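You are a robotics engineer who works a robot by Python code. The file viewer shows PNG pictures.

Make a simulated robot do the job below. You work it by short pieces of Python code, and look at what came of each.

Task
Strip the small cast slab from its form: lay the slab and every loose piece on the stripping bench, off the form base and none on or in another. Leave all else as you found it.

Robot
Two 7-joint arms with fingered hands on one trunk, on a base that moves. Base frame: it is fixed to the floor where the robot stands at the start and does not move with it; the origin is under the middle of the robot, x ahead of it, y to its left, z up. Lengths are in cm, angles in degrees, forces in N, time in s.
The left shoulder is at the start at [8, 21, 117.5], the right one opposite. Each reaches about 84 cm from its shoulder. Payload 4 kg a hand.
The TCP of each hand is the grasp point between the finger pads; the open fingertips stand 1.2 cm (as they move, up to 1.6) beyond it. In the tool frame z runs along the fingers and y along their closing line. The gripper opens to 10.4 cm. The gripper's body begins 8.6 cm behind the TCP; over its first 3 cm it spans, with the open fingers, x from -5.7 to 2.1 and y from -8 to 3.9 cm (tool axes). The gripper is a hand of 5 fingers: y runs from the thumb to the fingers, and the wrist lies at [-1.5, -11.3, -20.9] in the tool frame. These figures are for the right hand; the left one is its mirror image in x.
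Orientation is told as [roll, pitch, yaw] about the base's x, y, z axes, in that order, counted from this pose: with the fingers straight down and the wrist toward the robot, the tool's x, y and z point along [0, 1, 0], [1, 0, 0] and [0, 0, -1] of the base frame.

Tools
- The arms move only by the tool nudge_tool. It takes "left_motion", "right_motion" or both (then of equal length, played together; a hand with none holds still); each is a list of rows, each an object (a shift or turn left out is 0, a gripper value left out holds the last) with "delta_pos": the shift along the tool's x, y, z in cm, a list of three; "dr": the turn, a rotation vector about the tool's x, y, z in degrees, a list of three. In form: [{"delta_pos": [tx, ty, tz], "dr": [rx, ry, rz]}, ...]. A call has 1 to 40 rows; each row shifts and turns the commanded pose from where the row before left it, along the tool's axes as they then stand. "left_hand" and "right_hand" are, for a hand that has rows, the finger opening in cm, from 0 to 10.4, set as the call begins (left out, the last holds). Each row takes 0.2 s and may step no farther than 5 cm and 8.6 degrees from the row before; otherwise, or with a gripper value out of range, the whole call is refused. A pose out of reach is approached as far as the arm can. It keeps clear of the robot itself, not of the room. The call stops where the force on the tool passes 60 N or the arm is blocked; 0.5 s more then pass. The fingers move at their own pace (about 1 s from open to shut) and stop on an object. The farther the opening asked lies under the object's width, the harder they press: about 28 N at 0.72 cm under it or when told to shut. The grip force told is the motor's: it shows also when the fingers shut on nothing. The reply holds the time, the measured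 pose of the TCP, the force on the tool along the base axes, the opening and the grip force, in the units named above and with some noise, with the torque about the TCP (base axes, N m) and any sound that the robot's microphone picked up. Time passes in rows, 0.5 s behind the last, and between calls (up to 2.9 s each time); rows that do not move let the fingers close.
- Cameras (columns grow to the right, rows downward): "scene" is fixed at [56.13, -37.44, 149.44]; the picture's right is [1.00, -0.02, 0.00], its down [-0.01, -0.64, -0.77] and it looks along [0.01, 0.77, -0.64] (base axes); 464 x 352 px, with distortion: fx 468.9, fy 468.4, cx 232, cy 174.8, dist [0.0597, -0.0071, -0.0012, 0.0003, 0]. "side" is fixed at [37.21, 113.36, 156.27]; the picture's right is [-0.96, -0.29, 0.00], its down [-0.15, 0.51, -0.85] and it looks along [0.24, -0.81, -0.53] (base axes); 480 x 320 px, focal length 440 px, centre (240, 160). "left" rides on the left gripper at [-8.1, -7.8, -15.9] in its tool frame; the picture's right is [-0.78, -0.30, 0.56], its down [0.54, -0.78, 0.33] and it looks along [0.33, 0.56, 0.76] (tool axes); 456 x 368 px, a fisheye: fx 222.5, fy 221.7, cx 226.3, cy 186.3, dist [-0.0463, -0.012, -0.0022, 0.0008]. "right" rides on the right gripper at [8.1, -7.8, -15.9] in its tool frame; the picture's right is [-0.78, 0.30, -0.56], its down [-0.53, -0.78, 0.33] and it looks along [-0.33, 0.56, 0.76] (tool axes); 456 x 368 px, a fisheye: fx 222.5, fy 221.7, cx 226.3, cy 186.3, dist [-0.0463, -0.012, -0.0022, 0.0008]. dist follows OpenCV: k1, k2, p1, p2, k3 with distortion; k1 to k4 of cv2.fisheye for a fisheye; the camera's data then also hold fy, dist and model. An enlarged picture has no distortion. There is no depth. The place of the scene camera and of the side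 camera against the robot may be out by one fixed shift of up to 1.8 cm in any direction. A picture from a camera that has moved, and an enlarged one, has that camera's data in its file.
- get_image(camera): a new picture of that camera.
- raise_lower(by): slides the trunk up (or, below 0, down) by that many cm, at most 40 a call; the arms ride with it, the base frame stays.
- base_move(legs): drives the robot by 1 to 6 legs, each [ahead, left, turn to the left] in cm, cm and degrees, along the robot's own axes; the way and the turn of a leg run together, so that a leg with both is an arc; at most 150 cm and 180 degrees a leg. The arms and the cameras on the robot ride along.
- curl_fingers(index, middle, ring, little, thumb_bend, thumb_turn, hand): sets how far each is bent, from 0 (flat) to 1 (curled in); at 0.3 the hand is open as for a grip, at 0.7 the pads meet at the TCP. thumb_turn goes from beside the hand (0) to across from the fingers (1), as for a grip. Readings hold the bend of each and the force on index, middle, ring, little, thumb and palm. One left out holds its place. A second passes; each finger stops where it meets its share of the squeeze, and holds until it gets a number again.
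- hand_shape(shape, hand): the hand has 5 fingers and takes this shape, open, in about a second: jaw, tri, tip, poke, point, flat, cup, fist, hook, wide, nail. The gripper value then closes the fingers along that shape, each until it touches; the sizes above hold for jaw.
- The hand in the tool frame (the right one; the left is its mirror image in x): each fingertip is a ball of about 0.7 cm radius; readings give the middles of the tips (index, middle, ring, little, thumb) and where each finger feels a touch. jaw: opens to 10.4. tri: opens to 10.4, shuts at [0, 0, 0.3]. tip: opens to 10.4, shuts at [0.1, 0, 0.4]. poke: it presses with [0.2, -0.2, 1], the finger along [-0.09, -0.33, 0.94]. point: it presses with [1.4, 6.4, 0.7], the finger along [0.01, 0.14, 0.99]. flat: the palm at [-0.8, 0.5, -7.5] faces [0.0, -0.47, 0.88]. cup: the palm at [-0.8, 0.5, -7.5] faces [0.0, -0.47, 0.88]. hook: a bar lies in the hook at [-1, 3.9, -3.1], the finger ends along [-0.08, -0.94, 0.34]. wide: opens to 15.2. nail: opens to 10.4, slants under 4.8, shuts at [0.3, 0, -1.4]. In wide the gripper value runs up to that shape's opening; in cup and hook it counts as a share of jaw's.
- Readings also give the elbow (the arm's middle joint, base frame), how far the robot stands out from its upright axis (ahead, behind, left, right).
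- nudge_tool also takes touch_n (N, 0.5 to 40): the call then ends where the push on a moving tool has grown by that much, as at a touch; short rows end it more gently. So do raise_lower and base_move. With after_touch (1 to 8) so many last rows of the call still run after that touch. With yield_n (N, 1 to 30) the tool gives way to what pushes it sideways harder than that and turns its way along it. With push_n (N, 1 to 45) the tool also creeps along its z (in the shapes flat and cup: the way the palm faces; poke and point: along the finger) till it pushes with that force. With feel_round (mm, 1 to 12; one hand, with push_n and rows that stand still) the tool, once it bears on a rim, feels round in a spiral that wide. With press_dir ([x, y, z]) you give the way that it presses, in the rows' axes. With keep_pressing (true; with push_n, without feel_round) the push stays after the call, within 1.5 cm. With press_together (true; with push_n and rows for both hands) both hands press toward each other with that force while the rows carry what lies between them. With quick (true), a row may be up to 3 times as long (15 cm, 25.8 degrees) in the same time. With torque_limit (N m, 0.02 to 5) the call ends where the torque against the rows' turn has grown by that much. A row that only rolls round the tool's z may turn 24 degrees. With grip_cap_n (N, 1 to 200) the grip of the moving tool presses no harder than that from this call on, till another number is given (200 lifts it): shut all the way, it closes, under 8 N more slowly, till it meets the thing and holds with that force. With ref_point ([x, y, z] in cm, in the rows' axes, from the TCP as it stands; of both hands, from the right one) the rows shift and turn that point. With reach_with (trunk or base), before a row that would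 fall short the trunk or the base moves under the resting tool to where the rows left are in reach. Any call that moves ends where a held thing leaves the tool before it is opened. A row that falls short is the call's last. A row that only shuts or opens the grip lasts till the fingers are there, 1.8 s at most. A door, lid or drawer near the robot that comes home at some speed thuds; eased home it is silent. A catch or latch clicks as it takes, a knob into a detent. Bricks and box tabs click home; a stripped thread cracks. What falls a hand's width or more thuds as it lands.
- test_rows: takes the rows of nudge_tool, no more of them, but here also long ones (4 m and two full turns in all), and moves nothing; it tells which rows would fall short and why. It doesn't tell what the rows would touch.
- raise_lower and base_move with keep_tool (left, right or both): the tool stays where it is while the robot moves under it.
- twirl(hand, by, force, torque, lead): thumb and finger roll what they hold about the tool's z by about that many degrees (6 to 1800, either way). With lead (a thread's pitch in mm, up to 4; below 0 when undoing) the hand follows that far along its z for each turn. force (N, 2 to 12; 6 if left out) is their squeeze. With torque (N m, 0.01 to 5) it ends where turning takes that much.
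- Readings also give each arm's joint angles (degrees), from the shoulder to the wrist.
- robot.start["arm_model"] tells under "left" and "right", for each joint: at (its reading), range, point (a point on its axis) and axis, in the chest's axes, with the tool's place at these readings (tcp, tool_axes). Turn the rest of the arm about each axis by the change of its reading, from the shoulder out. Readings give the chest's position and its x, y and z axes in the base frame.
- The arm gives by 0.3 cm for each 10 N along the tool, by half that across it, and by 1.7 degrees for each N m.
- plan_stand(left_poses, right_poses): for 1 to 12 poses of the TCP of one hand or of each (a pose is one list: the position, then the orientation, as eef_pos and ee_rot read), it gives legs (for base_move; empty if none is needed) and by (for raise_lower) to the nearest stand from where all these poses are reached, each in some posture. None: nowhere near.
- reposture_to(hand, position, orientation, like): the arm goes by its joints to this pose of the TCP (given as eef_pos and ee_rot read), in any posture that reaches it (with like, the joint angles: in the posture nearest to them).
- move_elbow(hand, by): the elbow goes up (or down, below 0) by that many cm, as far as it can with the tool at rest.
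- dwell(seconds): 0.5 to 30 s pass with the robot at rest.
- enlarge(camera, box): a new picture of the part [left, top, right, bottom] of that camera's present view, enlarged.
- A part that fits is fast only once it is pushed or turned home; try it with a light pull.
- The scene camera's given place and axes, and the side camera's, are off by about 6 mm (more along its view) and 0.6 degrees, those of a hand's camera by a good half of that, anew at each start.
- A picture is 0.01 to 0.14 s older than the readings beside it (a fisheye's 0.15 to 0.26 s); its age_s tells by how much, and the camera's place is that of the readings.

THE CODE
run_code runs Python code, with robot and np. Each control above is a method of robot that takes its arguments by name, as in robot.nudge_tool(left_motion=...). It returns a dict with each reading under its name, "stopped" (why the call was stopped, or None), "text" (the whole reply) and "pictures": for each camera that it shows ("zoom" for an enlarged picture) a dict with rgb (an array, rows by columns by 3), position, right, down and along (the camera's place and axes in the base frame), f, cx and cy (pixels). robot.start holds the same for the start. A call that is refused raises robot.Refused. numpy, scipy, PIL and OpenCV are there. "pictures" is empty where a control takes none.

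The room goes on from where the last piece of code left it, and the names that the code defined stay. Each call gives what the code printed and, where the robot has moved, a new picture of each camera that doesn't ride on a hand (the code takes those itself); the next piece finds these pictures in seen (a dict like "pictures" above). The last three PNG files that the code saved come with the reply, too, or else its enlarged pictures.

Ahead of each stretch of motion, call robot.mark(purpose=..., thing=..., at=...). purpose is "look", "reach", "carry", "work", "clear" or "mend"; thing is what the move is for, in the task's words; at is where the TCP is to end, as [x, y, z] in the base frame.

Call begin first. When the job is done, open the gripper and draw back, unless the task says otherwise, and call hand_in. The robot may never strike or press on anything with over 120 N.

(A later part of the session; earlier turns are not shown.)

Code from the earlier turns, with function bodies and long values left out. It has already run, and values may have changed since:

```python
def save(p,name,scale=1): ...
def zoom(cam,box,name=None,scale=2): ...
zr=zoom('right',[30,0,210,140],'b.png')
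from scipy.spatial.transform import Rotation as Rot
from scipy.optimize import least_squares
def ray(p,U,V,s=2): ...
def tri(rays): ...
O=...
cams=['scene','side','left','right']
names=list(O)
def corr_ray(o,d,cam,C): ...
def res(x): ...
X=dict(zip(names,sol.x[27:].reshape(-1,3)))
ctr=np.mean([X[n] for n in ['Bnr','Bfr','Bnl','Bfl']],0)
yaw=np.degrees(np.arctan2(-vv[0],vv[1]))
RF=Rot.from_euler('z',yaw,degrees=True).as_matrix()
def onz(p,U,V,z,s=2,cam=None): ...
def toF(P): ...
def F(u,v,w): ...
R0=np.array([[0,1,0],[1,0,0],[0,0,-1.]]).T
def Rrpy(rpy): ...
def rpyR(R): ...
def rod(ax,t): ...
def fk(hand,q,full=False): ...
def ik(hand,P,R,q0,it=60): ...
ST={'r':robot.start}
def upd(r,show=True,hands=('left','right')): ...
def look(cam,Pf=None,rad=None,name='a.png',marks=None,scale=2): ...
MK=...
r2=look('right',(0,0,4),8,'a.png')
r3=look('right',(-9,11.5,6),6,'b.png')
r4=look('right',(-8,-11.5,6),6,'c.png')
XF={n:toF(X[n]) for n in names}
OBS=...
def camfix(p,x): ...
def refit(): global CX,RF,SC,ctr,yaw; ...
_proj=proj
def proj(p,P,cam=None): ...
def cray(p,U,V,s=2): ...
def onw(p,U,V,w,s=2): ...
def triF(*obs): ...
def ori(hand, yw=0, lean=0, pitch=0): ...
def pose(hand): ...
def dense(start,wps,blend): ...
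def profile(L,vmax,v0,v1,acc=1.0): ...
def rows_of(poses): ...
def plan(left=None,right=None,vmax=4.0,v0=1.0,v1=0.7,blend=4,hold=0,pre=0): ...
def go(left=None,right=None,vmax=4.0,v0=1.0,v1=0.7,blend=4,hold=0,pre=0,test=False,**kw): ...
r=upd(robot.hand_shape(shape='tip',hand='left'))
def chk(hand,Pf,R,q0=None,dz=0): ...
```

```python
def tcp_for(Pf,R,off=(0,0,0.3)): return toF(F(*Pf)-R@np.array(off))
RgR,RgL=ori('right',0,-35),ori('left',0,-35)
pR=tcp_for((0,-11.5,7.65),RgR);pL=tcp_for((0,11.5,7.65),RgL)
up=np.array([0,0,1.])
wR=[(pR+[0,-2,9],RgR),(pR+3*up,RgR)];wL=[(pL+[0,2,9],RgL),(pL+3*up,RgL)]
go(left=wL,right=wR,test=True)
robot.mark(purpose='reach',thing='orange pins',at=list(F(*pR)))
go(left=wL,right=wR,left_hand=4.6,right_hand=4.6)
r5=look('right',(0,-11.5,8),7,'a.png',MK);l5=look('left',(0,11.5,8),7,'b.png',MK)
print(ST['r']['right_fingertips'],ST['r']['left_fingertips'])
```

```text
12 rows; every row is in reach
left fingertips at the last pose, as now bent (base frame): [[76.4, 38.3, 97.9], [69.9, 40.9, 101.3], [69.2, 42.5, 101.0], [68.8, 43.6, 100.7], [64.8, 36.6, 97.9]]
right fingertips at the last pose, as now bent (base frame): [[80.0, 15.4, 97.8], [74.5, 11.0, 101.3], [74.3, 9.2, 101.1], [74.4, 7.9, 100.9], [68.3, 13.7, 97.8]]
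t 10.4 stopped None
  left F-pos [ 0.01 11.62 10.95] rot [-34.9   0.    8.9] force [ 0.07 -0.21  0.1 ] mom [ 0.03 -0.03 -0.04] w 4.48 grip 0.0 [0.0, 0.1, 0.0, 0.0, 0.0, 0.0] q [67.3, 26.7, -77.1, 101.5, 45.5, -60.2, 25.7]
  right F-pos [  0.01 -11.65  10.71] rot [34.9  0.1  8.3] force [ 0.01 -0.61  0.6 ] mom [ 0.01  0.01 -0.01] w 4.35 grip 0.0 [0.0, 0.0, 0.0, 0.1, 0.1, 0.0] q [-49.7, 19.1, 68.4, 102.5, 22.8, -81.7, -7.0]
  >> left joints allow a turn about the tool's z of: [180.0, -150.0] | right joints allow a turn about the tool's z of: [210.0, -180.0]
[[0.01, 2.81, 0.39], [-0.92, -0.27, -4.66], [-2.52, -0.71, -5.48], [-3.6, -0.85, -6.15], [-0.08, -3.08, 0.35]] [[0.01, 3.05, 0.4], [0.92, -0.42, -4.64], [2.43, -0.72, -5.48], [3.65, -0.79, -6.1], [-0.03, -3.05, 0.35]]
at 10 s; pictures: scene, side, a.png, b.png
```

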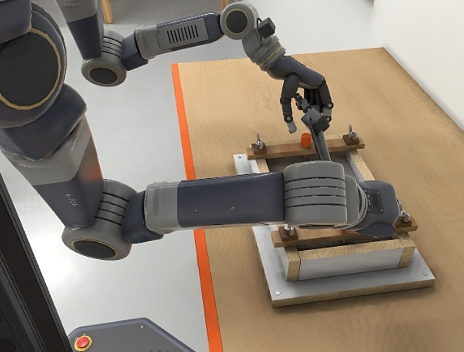

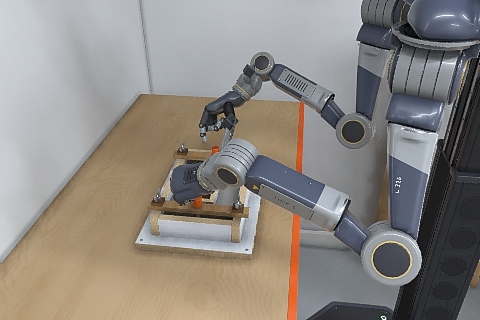

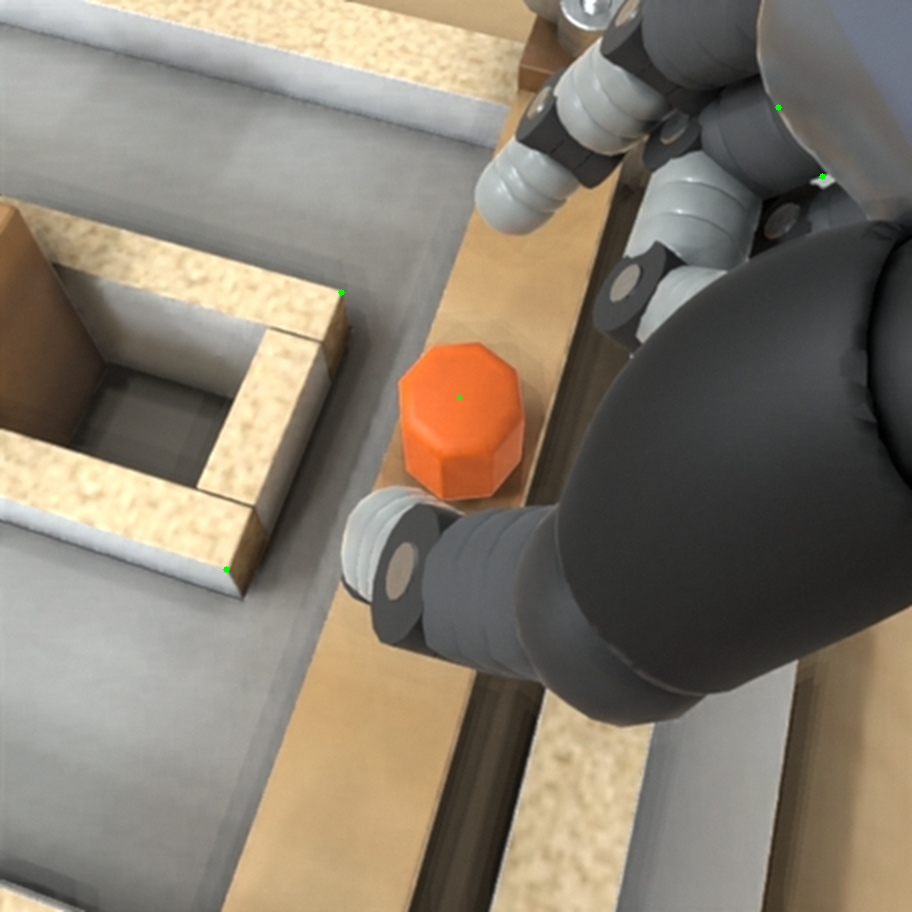

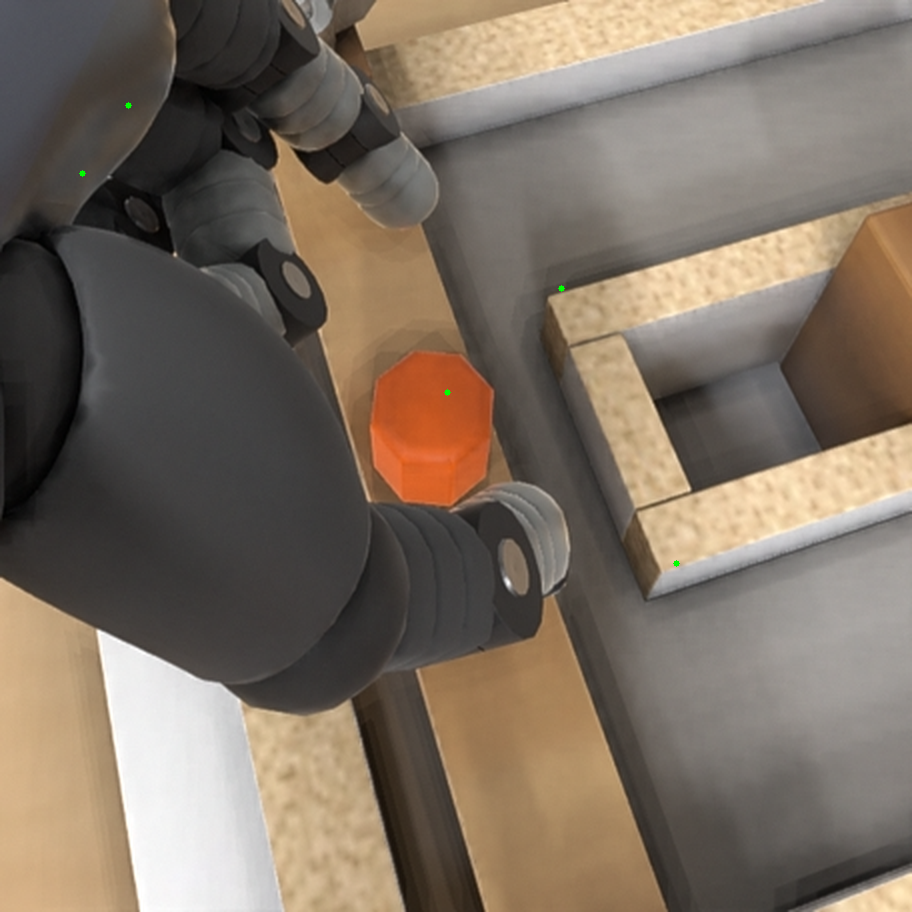

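```python
WOBS=[]
def tipw(hand,i=0):
    p,R=pose(hand);return p+R@np.array(ST['r'][hand+'_fingertips'][i])
WOBS+=[(r5,tipw('right'),514,196),(l5,tipw('left'),401,189)]
for p,P,U,V in WOBS: print((proj(p,P)[0]+.5)*2-.5,U,V)
OBS+=[(r5,XF['C_fr'],342,291),(r5,XF['C_nr'],226,570),(r5,(-1.73,-6.78,5.03),197,487),(r5,(1.73,-6.78,5.03),267,327),(l5,XF['C_fl'],548,298),(l5,XF['C_nl'],662,571),(l5,(-1.73,6.78,5.03),691,491),(l5,(1.73,6.78,5.03),622,333)]
def refit():
    global CX,ctr,yaw,RF,SC
    pics=[];idx=[]
    for ob in OBS:
        key=(ob[0]['cam'],tuple(np.round(ob[0]['position'],0)))
        if key not in pics: pics.append(key)
        idx.append(pics.index(key))
    def res(x):
        Rf=Rot.from_euler('z',x[30],degrees=True).as_matrix();r=[];E=x[32:].reshape(-1,3)
        for (p,Pf,U,V),k in zip(OBS,idx):
            o,d_=ray(camfix(p,x),U,V);v=x[27:30]+x[31]*Rf@np.array(Pf)-o-E[k]
            r+=list(np.cross(v,d_)/0.05)
        for p,P,U,V in WOBS:
            o,d_=ray(camfix(p,x),U,V);r+=list(np.cross(P-o,d_)/0.08)
        sig=np.array([.4]*12+[.2]*3+[.22]*3+[.2]*3+[.22]*3+[.9]*3)
        es=np.array([[0.3 if (k[1][0]<40) else 0.08]*3 for k in pics])
        return np.r_[r,x[:27]/sig,(E/es).ravel()]
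    s=least_squares(res,np.r_[CX,ctr,yaw,1.0,np.zeros(3*len(pics))],loss='soft_l1');CX=s.x[:27];ctr=s.x[27:30];yaw=s.x[30];SC=s.x[31]
    RF=Rot.from_euler('z',yaw,degrees=True).as_matrix()
    print('ctr',ctr,'yaw',round(yaw,2),'scale',round(SC,4),'cost',round(s.cost,1));print(CX[:24].reshape(4,6),CX[24:])
    print('sd',np.sqrt(np.diag(np.linalg.inv(s.jac.T@s.jac)))[27:32]);print(pics,s.x[32:].reshape(-1,3))
refit()
for p,vs in [(r5,[(430,349),(482,344),(518,372),(521,418),(490,453),(441,455),(406,428),(400,383)]),(l5,[(415,352),(463,355),(493,386),(488,432),(455,458),(402,458),(372,427),(378,380)])]:
    Q=np.array([onw(p,*v,8.7) for v in vs]);c0=Q.mean(0);print(c0,np.linalg.norm(Q-c0,axis=1),np.degrees(np.arctan2(Q[:,1]-c0[1],Q[:,0]-c0[0]))%45)
print(toF(pose('right')[0]),toF(pose('left')[0]))
```

```text
[505.2  206.46] 514 196
[397.75 185.65] 401 189
ctr [72.44 26.23 86.93] yaw 8.72 scale 1.0009 cost 35.4
[[-0.57  0.14 -0.03 -0.01 -0.4  -0.27]
 [-0.38 -0.14  0.04 -0.11 -0.17  0.35]
 [-0.38 -0.07 -0.1  -0.06  0.23 -0.15]
 [-0.16  0.16  0.1  -0.01 -0.21  0.1 ]] [-0.19 -0.85  0.06]
sd [0.12 0.1  0.16 0.15 0.  ]
[('scene', (np.float64(56.0), np.float64(-37.0), np.float64(149.0))), ('left', (np.float64(30.0), np.float64(24.0), np.float64(126.0))), ('side', (np.float64(37.0), np.float64(113.0), np.float64(156.0))), ('right', (np.float64(37.0), np.float64(3.0), np.float64(118.0))), ('right', (np.float64(60.0), np.float64(27.0), np.float64(131.0))), ('right', (np.float64(67.0), np.float64(11.0), np.float64(116.0))), ('left', (np.float64(63.0), np.float64(39.0), np.float64(116.0)))] [[-0.01 -0.   -0.  ]
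 [-0.15  0.14 -0.06]
 [ 0.2  -0.01  0.05]
 [ 0.07 -0.13 -0.04]
 [ 0.02  0.05  0.01]
 [ 0.02  0.01 -0.01]
 [-0.03 -0.06  0.01]]
[ -0.04 -11.56   8.7 ] [1.06 1.07 1.08 1.05 1.04 1.01 1.04 1.08] [ 2.71 42.8  44.18 44.09 44.6  43.69  1.02  1.36]
[ 0.03 11.55  8.7 ] [1.02 1.05 1.08 1.03 0.98 1.05 1.1  1.05] [ 0.5  42.94  1.32  0.49  3.8  42.92  3.13  2.14]
[  0.05 -11.79  10.85] [ 0.12 11.48 11.09]
at 10 s; pictures: none, as the robot has not moved
```

```python
RgR,RgL=ori('right',22.5,-35),ori('left',22.5,-35)
pR=tcp_for((-0.03,-11.55,7.65),RgR);pL=tcp_for((0.03,11.55,7.65),RgL)
go(left=[(pL,RgL)],right=[(pR,RgR)],vmax=3.5,v0=2,v1=1.5)
zero=lambda k:[{'delta_pos':[0,0,0]} for _ in range(k)]
r=upd(robot.nudge_tool(left_motion=zero(1),right_motion=zero(1),left_hand=0.0,right_hand=0.0))
print(r['right_fingertips'],r['left_fingertips'])
r6=look('right',(0,-11.5,8),6,'a.png',MK);l6=look('left',(0,11.5,8),6,'b.png',MK)
```

```text
t 11.9 stopped None
  left F-pos [ 0.06 11.74  7.99] rot [-35.1   0.  -14. ] force [-0.82 -0.08  0.5 ] mom [ 0.02 -0.02  0.  ] w 4.48 grip 0.1 [0.0, 0.0, 0.0, 0.0, 0.0, 0.0] q [58.9, 37.3, -74.0, 83.7, 73.9, -61.8, -5.1]
  right F-pos [ -0.14 -11.92   8.17] rot [35.2 -0.1 31.5] force [1.03 0.14 0.6 ] mom [-0.04  0.02 -0.03] w 4.35 grip 0.0 [0.0, 0.0, 0.0, 0.0, 0.0, 0.1] q [-30.2, 28.2, 59.2, 85.3, 25.5, -96.1, -33.1]
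  >> left joints allow a turn about the tool's z of: [100.0, -170.0] | right joints allow a turn about the tool's z of: [170.0, -100.0]
t 13.8 stopped None
  left F-pos [ 0.08 11.73  7.97] rot [-35.1  -0.1 -14. ] force [ 0.89 -1.45 -0.3 ] mom [ 0.01 -0.02  0.01] w 1.32 grip 27.7 [27.6, 0.0, 0.0, 0.0, 26.8, 0.0] q [59.0, 37.2, -74.0, 83.8, 73.8, -61.7, -5.0]
  right F-pos [ -0.1  -11.88   8.17] rot [35.2 -0.2 31.4] force [ 0.33  0.15 -0.7 ] mom [-0.03 -0.01  0.  ] w 1.34 grip 27.6 [26.4, 0.1, 0.1, 0.1, 26.5, 0.0] q [-30.3, 28.2, 59.2, 85.3, 25.5, -96.0, -33.0]
  >> left joints allow a turn about the tool's z of: [100.0, -170.0] | right joints allow a turn about the tool's z of: [170.0, -100.0] | heard: pop, pop
[[0.07, 1.54, 0.39], [-0.86, -0.32, -5.27], [-2.54, -0.72, -6.03], [-3.46, -0.65, -6.72], [-0.01, -1.11, 0.24]] [[0.03, 1.41, 0.44], [0.75, -0.33, -5.44], [2.5, -0.65, -6.12], [3.5, -0.85, -6.72], [0.05, -1.45, 0.29]]
at 14 s; pictures: scene, side, a.png, b.png
```

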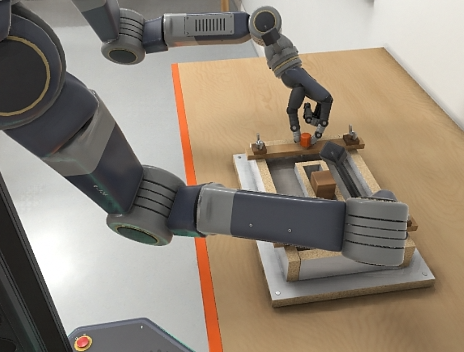

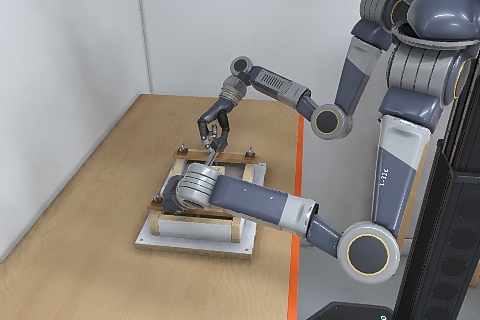

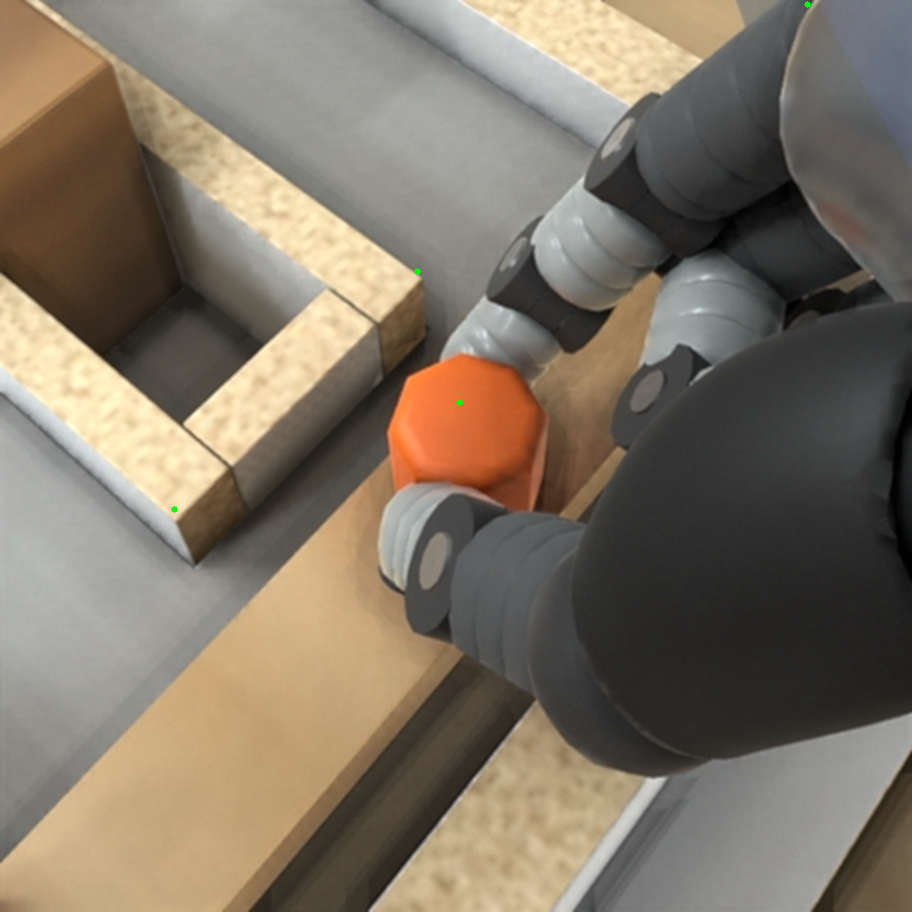

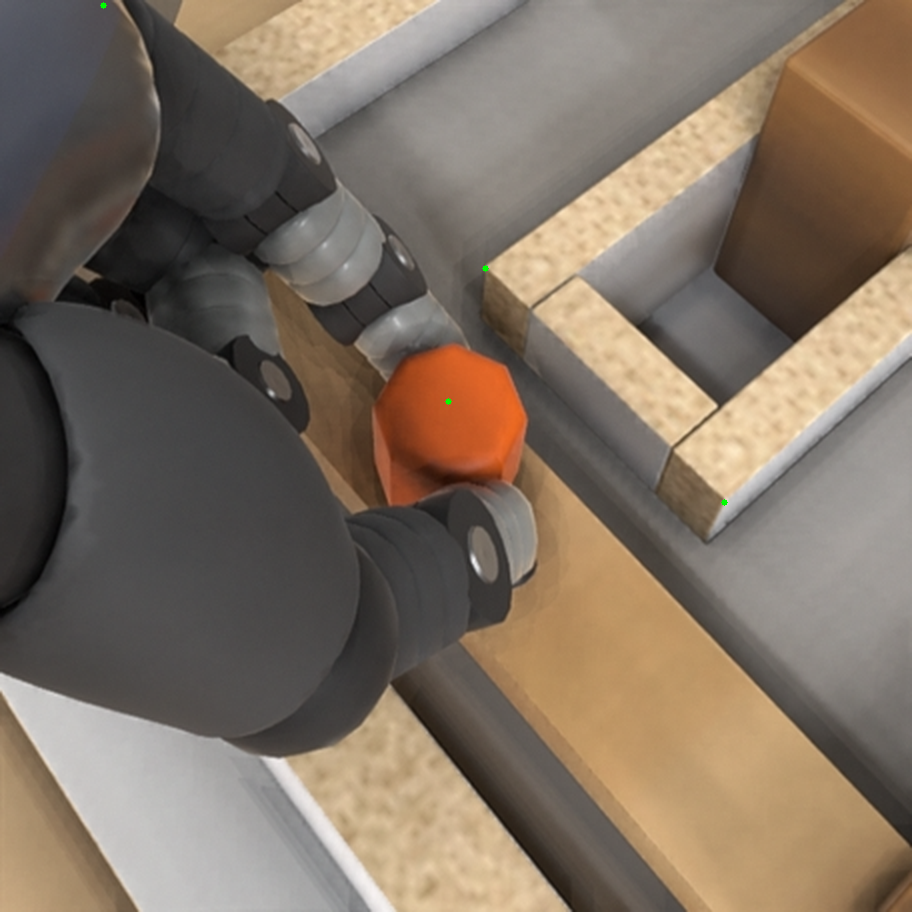

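```python
def here(hand): return toF(pose(hand)[0])
robot.mark(purpose='work',thing='orange pins',at=list(F(*(here('right')+8.5*up))))
r=go(left=[(here('left')+8.5*up,)],right=[(here('right')+8.5*up,)],vmax=1.0,v0=0.4,v1=1.0,touch_n=20)
r7=look('right',(0,-11.5,11),9,'a.png',MK);l7=look('left',(0,11.5,11),9,'b.png',MK);s7=look('scene',(0,11.5,11),9,'c.png',MK)
```

```text
t 17.7 stopped None
  left F-pos [ 0.16 11.87 16.6 ] rot [-35.1   0.  -14.1] force [ 0.   0.  -0.3] mom [0.   0.   0.01] w 1.31 grip 28.0 [27.0, 0.0, 0.1, 0.0, 27.2, 0.0] q [57.0, 45.6, -69.1, 92.4, 76.0, -68.5, 7.3]
  right F-pos [ -0.05 -11.79  16.64] rot [35.2 -0.2 31.4] force [-1.38 -0.4  -0.3 ] mom [-0.   -0.02 -0.04] w 1.3 grip 28.3 [25.9, 0.1, 0.0, 0.1, 26.1, 0.0] q [-27.6, 36.3, 55.3, 93.7, 20.9, -108.2, -25.9]
  >> left joints allow a turn about the tool's z of: [110.0, -180.0] | right joints allow a turn about the tool's z of: [180.0, -110.0]
at 18 s; pictures: scene, side, a.png, b.png, c.png
```

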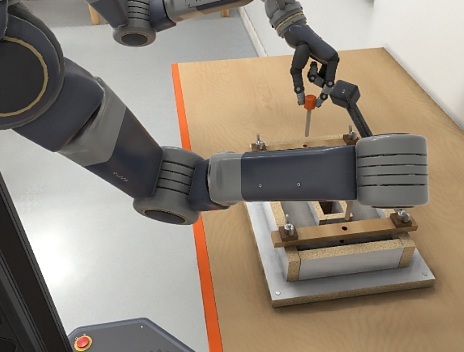

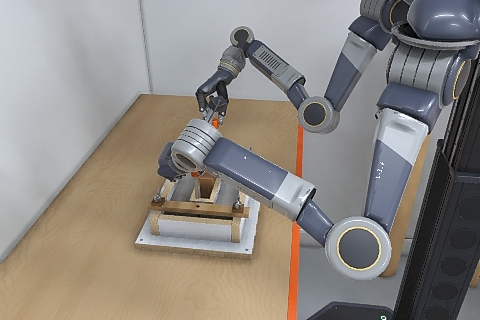

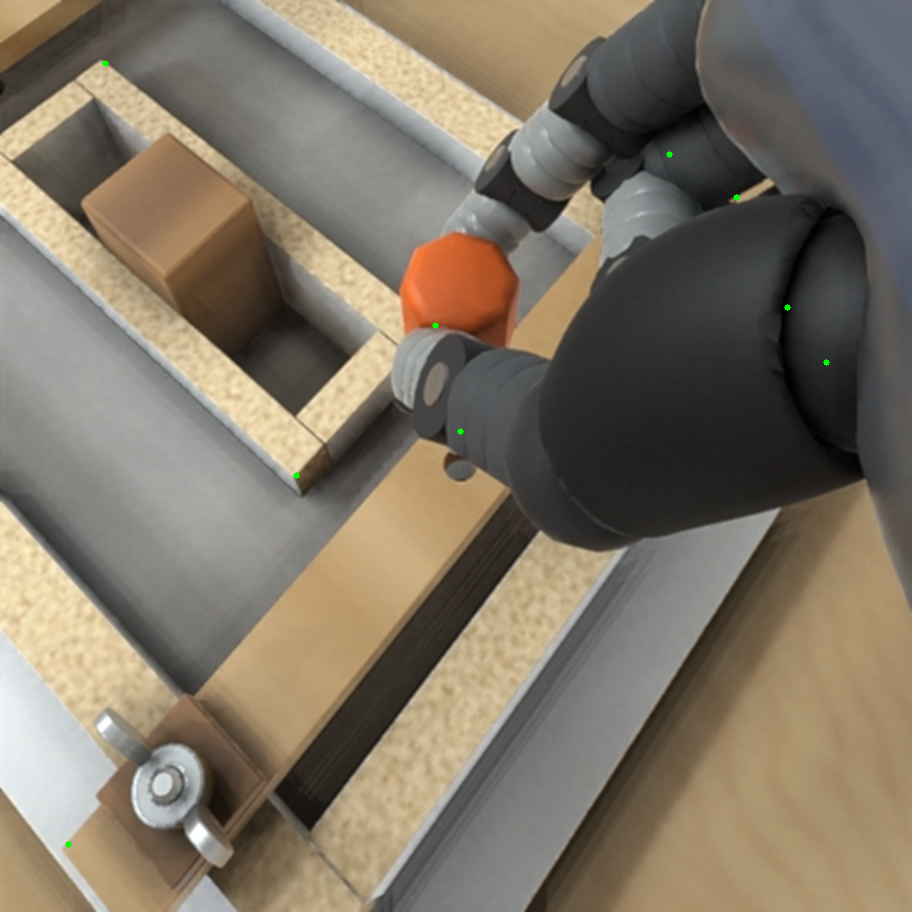

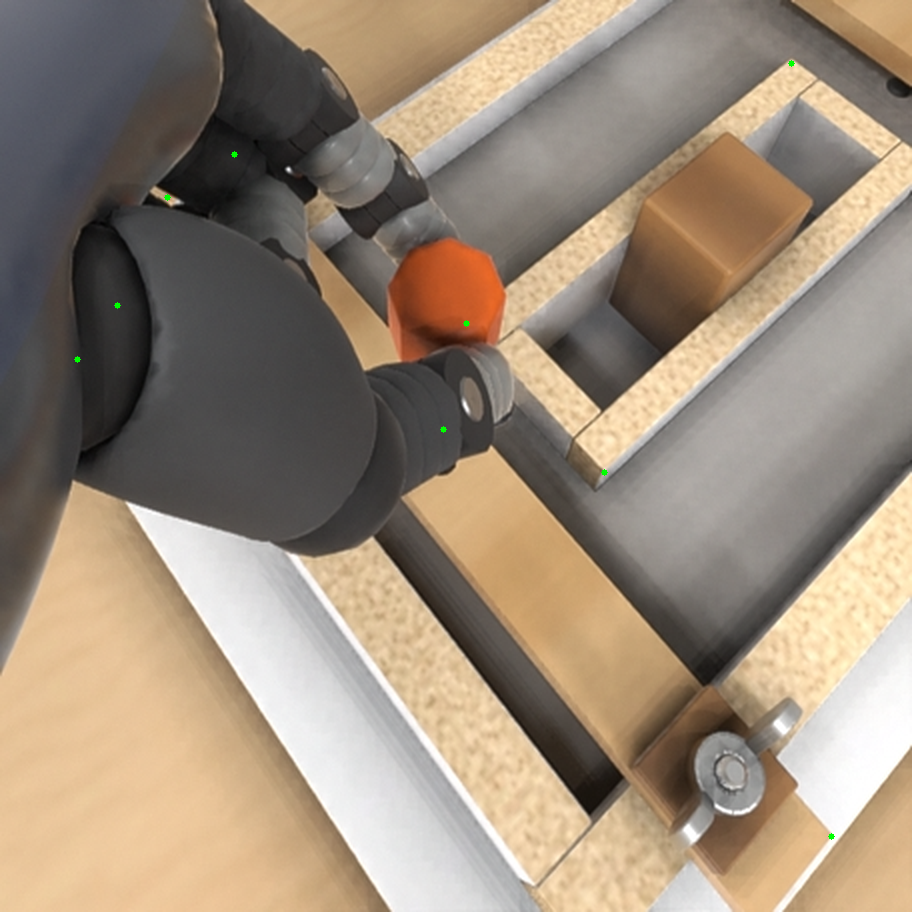

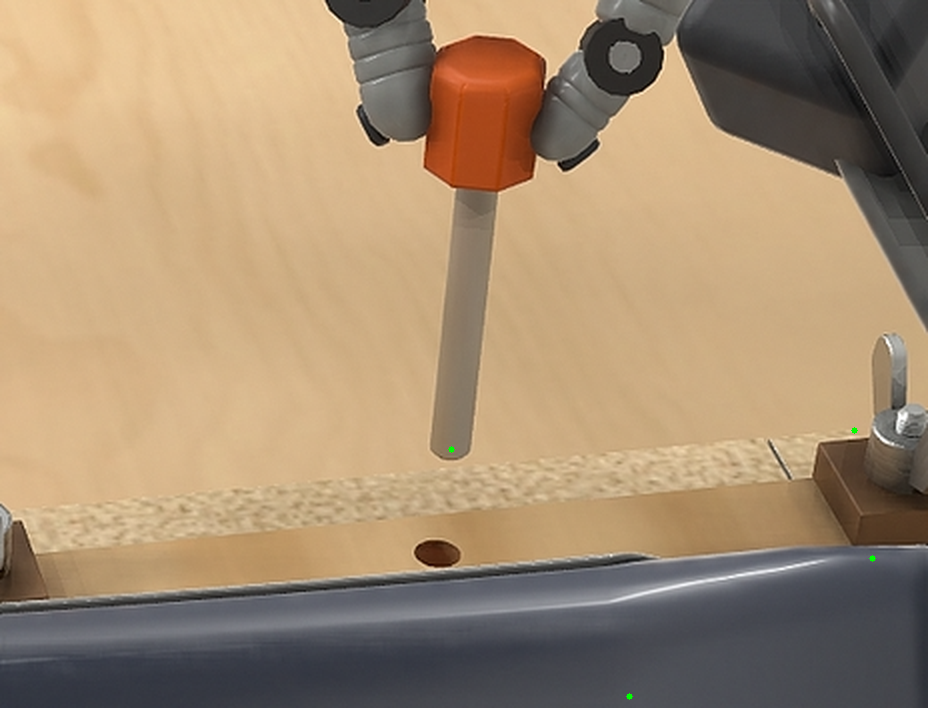

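```python
BW=-1.85
RpR,RpL=ori('right',15,48),ori('left',15,48)
qR=tcp_for((-8,-49,BW+1.2),RpR);qL=tcp_for((-8,49,BW+1.2),RpL)
wR=[((-2,-28,16),ori('right',20,5),8),(qR+[0,1,7],RpR),(qR+1.2*up,RpR)];wL=[((-2,28,16),ori('left',20,5),8),(qL+[0,-1,7],RpL),(qL+1.2*up,RpL)]
go(left=wL,right=wR,test=True)
robot.mark(purpose='carry',thing='orange pins',at=list(F(*qR)))
r=go(left=wL,right=wR)
r8=look('right',qR,10,'a.png');s8=look('side',qL,14,'b.png')
```

```text
16 rows; every row is in reach
left fingertips at the last pose, as now bent (base frame): [[58.3, 73.1, 87.2], [56.3, 69.3, 92.0], [56.0, 69.9, 93.8], [56.1, 70.3, 95.0], [55.4, 73.4, 87.3]]
right fingertips at the last pose, as now bent (base frame): [[73.5, -22.9, 87.4], [70.2, -19.9, 92.2], [70.2, -20.5, 94.0], [70.4, -20.9, 95.2], [70.9, -23.9, 87.5]]
t 21.9 stopped None
  left F-pos [-8.47 48.77  0.45] rot [47.9  0.2 -6.4] force [ 0.21 -0.64 -0.8 ] mom [0.03 0.05 0.03] w 1.31 grip 28.1 [26.8, 0.0, 0.2, 0.0, 26.8, 0.0] q [105.9, 53.4, -126.1, 93.3, -23.7, -34.8, 28.1]
  right F-pos [ -7.99 -48.98   0.84] rot [-48.2  -0.1  23.7] force [ 0.59  0.52 -0.3 ] mom [ 0.01 -0.    0.  ] w 1.3 grip 27.6 [26.0, 0.1, 0.0, 0.0, 26.1, 0.1] q [-14.7, -10.5, 47.7, 94.6, 12.3, -29.7, -67.0]
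  >> left joints allow a turn about the tool's z of: [50.0, -170.0] | right joints allow a turn about the tool's z of: [20.0, -140.0]
Traceback (most recent call last):
  File "code22", line 9, in <module>
    r8=look('right',qR,10,'a.png');s8=look('side',qL,14,'b.png')
                                      ~~~~^^^^^^^^^^^^^^^^^^^^^^
  File "code13", line 20, in look
    p=robot.enlarge(camera=cam,box=[int(round(x)) for x in box])['pictures']['zoom'];p['cam']=cam
      ~~~~~~~~~~~~~^^^^^^^^^^^^^^^^^^^^^^^^^^^^^^^^^^^^^^^^^^^^^
Refused: 328 is not a number from 0 to 320
at 22 s; pictures: scene, side, a.png
```

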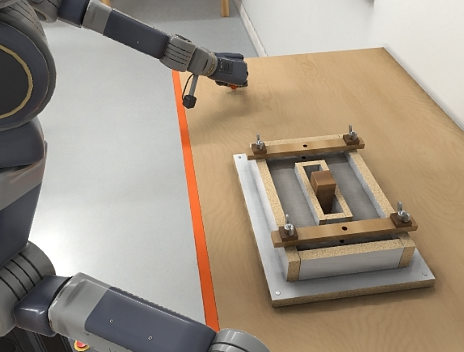

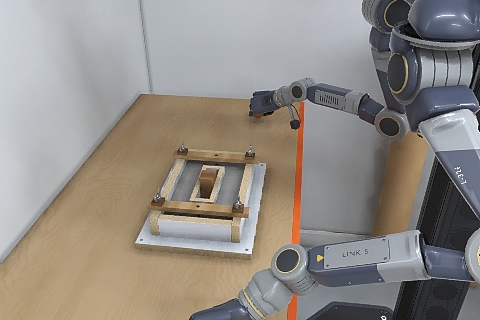

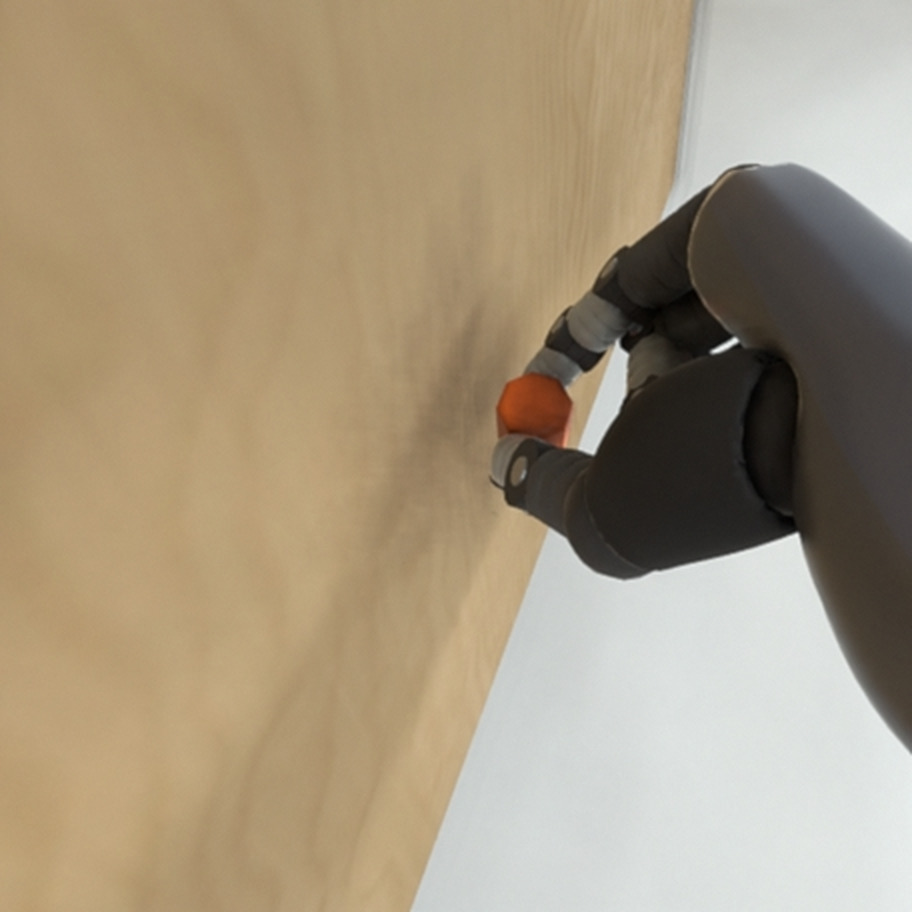

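```python
print(toF(ST['r']['left_elbow']),toF(ST['r']['right_elbow']))
r=go(left=[(np.r_[here('left')[:2],qL[2]-0.05],)],right=[(np.r_[here('right')[:2],qR[2]-0.05],)],vmax=0.5,v0=0.5,v1=0.3,touch_n=3)
robot.mark(purpose='clear',thing='orange pins',at=list(F(*(qR+6*up))))
r=upd(robot.nudge_tool(left_motion=zero(1),right_motion=zero(1),left_hand=4.6,right_hand=4.6))
r8=look('right',qR,10,'a.png');l8=look('left',qL,10,'b.png')
```

```text
[-49.84  43.7   27.6 ] [-48.25 -22.19  15.07]
t 23.7 stopped None
  left F-pos [-8.11 48.4  -0.48] rot [47.9  0.2 -6.3] force [ 0.68 -0.81  0.3 ] mom [-0.03  0.02 -0.02] w 1.31 grip 28.0 [26.8, 0.1, 0.1, 0.1, 26.8, 0.0] q [102.6, 55.2, -128.3, 91.8, -26.5, -36.3, 35.2]
  right F-pos [ -7.9  -48.75  -0.46] rot [-48.3  -0.2  23.7] force [ 0.71 -0.01  1.6 ] mom [-0.06 -0.03  0.  ] w 1.3 grip 28.2 [25.8, 0.0, 0.1, 0.0, 25.9, 0.0] q [-14.8, -10.6, 47.1, 92.2, 12.1, -27.1, -66.7]
  >> left joints allow a turn about the tool's z of: [50.0, -170.0] | right joints allow a turn about the tool's z of: [10.0, -140.0]
t 25.4 stopped None
  left F-pos [-8.1  48.38 -0.46] rot [47.9  0.2 -6.3] force [-0.31 -0.05  0.  ] mom [0.02 0.01 0.01] w 4.5 grip 0.0 [0.1, 0.0, 0.0, 0.1, 0.1, 0.1] q [102.6, 55.2, -128.3, 91.8, -26.5, -36.3, 35.1]
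  right F-pos [ -7.92 -48.86  -0.65] rot [-48.2  -0.1  23.7] force [-0.11 -0.08  0.4 ] mom [ 0.01 -0.02  0.02] w 4.53 grip 0.1 [0.1, 0.1, 0.0, 0.0, 0.0, 0.0] q [-14.8, -10.6, 47.2, 92.1, 12.2, -27.1, -66.8]
  >> left joints allow a turn about the tool's z of: [50.0, -170.0] | right joints allow a turn about the tool's z of: [10.0, -140.0]
at 25 s; pictures: scene, side, a.png, b.png
```

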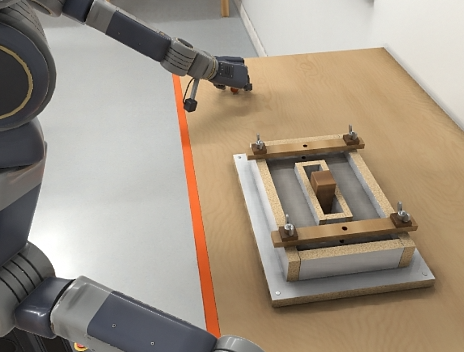

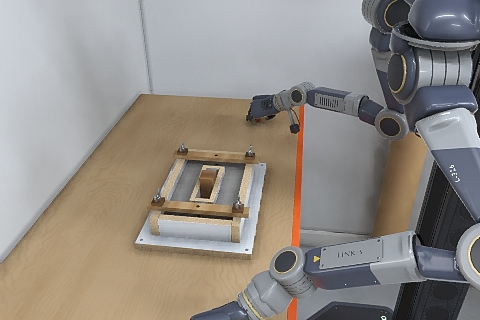

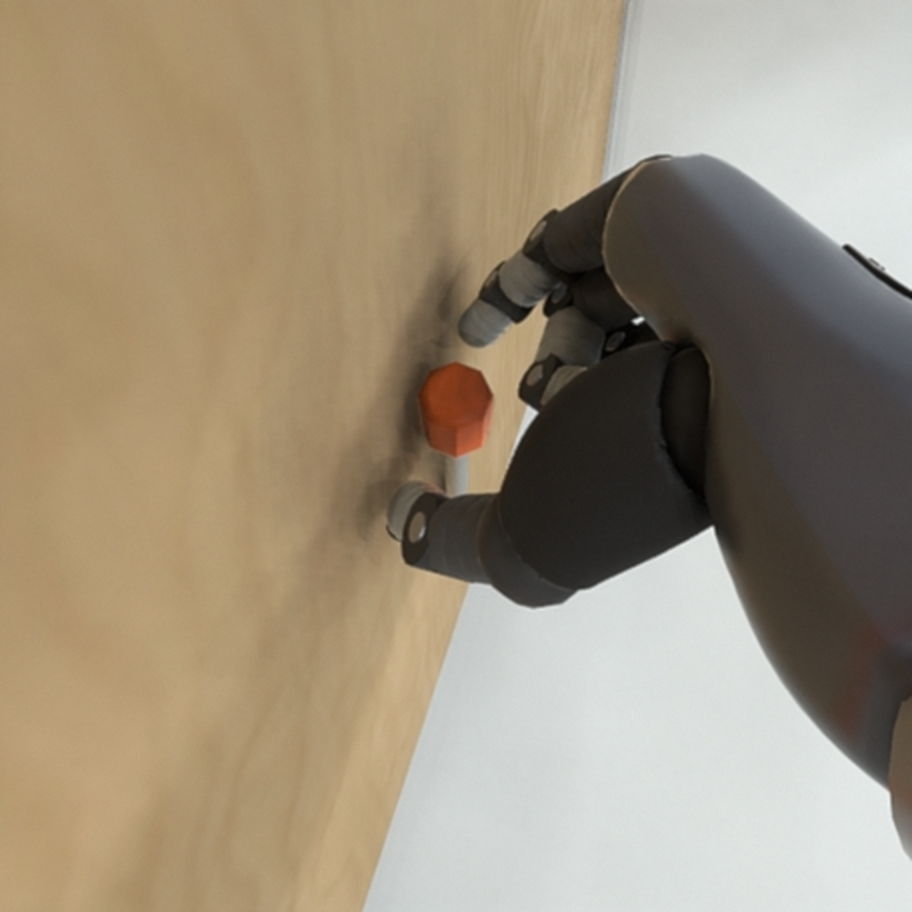

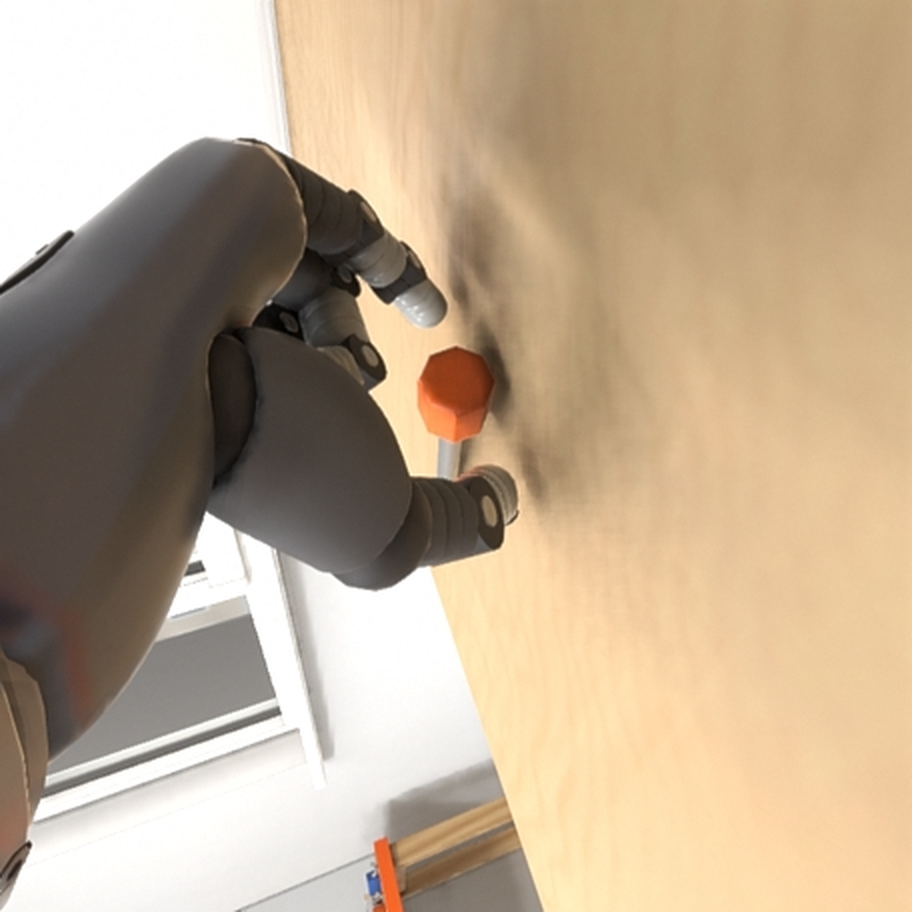

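```python
RbR,RbL=ori('right',90),ori('left',90)
bR=tcp_for((0,-11.52,5.8),RbR);bL=tcp_for((0,11.52,5.8),RbL)
def mir(w,hand): return [((x[0][0],x[0][1]*(-1 if hand=='right' else 1),x[0][2]),ori(hand,*x[1]))+tuple(x[2:]) for x in w]
W=[((-8,47,6),(15,40),4),((-3,28,15),(50,5),8),((0,12.5,14),(90,0),3),((0,11.52,8.6),(90,0))]
wR,wL=mir(W,'right'),mir(W,'left')
go(left=wL,right=wR,test=True)
```

```text
19 rows; left hand would fall short: row 8 (row 8: the arm would meet the robot's body; short by 1.7 cm and 4.0 degrees; another posture of the arm reaches the last pose; with reach_with the robot looks for a place from which the rows are in reach)
left fingertips at the last pose, as now bent (base frame): [[70.9, 34.9, 95.3], [71.2, 38.2, 100.5], [72.8, 38.9, 101.2], [74.0, 39.1, 102.0], [70.0, 40.9, 95.4]]
right fingertips at the last pose, as now bent (base frame): [[73.6, 17.8, 95.3], [74.9, 14.5, 100.5], [76.7, 14.5, 101.2], [77.9, 14.7, 102.0], [74.6, 11.7, 95.4]]
at 25 s; pictures: scene, side
```

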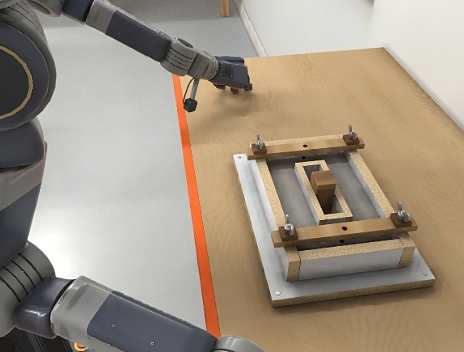

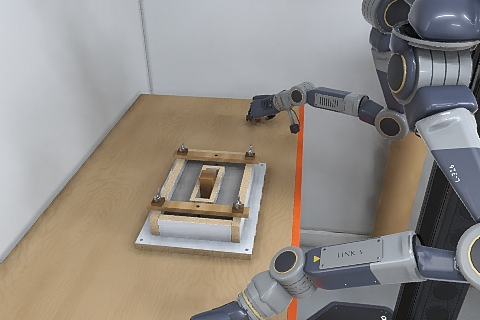

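```python
def tst(left=None,right=None,**k):
    m=plan(left,right,**k);t=robot.test_rows(**m)['text'];return str(len(list(m.values())[0]))+' rows; '+t.split('\nleft fingertips')[0].split('\nright fingertips')[0][:330]
for W in [[((-6,47,6),(15,35),4),((2,32,14),(45,-5),8),((0,13.5,14),(90,0),3),((0,11.52,8.6),(90,0))],
          [((-6,47,6),(15,35),4),((0,34,14),(25,-10),8),((0,14,14),(80,0),3),((0,11.52,8.6),(90,0))],
          [((-6,47,6),(25,35),4),((2,34,13),(70,0),8),((0,13.5,13),(90,0),3),((0,11.52,8.6),(90,0))]]:
    print(tst(mir(W,'left'),mir(W,'right')))
```

```text
20 rows; left hand would fall short: row 7 (row 7: the arm would meet the robot's body; short by 1.3 cm and 3.0 degrees; another posture of the arm reaches the last pose; with reach_with the robot looks for a place from which the rows are in reach)
21 rows; left hand would fall short: row 7 (row 7: the arm would meet the robot's body; short by 0.5 cm and 2.0 degrees; another posture of the arm reaches the last pose; with reach_with the robot looks for a place from which the rows are in reach)
20 rows; left hand would fall short: row 8 (row 8: the arm would meet the robot's body; short by 0.8 cm and 3.0 degrees; another posture of the arm reaches the last pose; with reach_with the robot looks for a place from which the rows are in reach)
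at 25 s; pictures: scene, side
```

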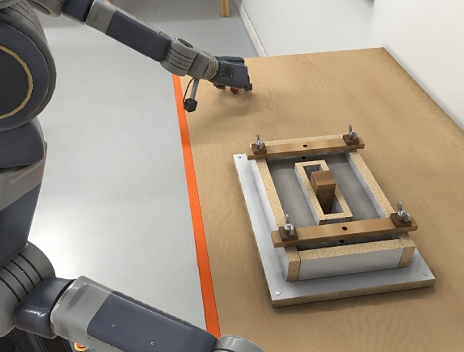

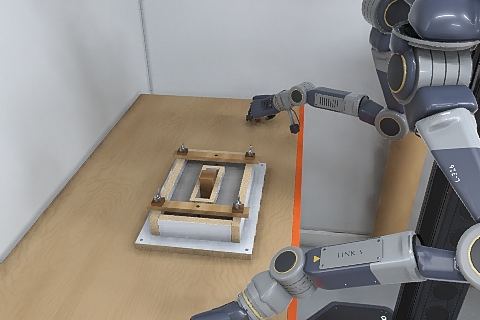

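```python
for W in [[((-5,47,5),(15,30),4),((4,36,10),(25,-5),8),((1,15,14),(80,0),3),((0,11.52,8.6),(90,0))],
          [((-6,48,5),(15,25),4),((-2,40,9),(20,-10),8),((0,15,14),(80,0),3),((0,11.52,8.6),(90,0))],
          [((-5,46,5),(10,40),4),((3,28,12),(10,10),8),((0,14,13),(75,0),3),((0,11.52,8.6),(90,0))],
          [((-4,47,5),(20,35),4),((8,33,11),(45,0),8),((1,14,13),(85,0),3),((0,11.52,8.6),(90,0))]]:
    print(tst(mir(W,'left'),mir(W,'right')))
```

```text
20 rows; every row is in reach
21 rows; left hand would fall short: row 9 (row 9: the arm would meet the robot's body; short by 2.1 cm and 6.0 degrees; another posture of the arm reaches the last pose; with reach_with the robot looks for a place from which the rows are in reach)
21 rows; every row is in reach
18 rows; left hand would fall short: row 7 (row 7: the arm would meet the robot's body; short by 1.9 cm and 4.0 degrees; another posture of the arm reaches the last pose; with reach_with the robot looks for a place from which the rows are in reach)
at 25 s; pictures: scene, side
```

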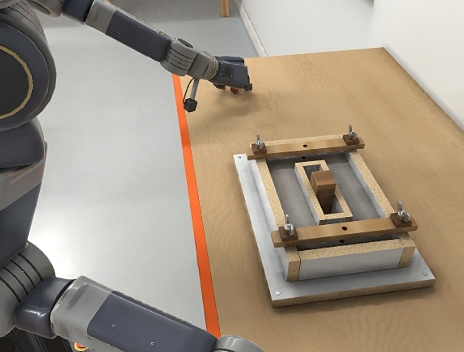

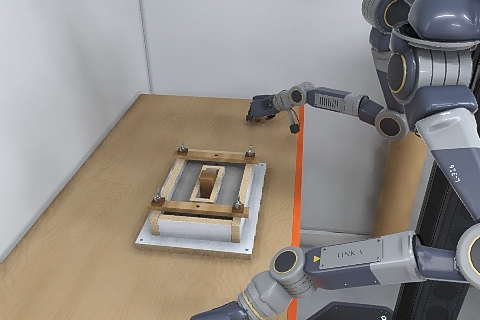

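```python
W=[((-6.5,47,5),(15,32),3),((4,36,10),(25,-5),8),((1,15,14),(80,0),3),((0,11.52,8.6),(90,0))]
t=tst(mir(W,'left'),mir(W,'right'));print(t)
if 'every row' not in t:
    W=[((-5.5,47,5),(15,30),3),((4,36,10),(25,-5),8),((1,15,14),(80,0),3),((0,11.52,8.6),(90,0))];t=tst(mir(W,'left'),mir(W,'right'));print(t)
if 'every row' in t:
    robot.mark(purpose='reach',thing='cross bars',at=list(F(*bR)))
    r=go(mir(W,'left'),mir(W,'right'),left_hand=4.0,right_hand=4.0)
    print(toF(ST['r']['left_elbow']),toF(ST['r']['right_elbow']))
    r9=look('right',(0,-11.5,6),9,'a.png',MK);l9=look('left',(0,11.5,6),9,'b.png',MK)
```

```text
20 rows; every row is in reach
t 28.1 stopped None
  left F-pos [-1.14 41.29  7.99] rot [ 12.4   0.5 -11.5] force [-0.71  0.62 -0.2 ] mom [-0.03 -0.03  0.02] w 3.88 grip 0.1 [0.0, 0.0, 0.0, 0.1, 0.0, 0.0] q [67.5, 100.7, -138.9, 90.8, 56.6, -5.9, 33.7]
  right F-pos [ -0.66 -41.09   8.04] rot [-11.2   1.   29.5] force [ 0.27 -0.24 -0.6 ] mom [0.01 0.01 0.02] w 3.91 grip 0.1 [0.1, 0.0, 0.0, 0.0, 0.1, 0.0] q [-3.7, 30.7, 55.5, 91.2, 6.4, -88.2, -75.7]
  >> left hand out of reach, approached as far as the arm can: row 7 (row 7: the arm would meet the robot's body; short by 0.5 cm and 1.0 degrees) | left joints allow a turn about the tool's z of: [0.0, -180.0] | right joints allow a turn about the tool's z of: [230.0, -60.0]
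[-31.87  48.01  51.67] [-27.16 -18.94  18.07]
at 28 s; pictures: scene, side, a.png, b.png
```

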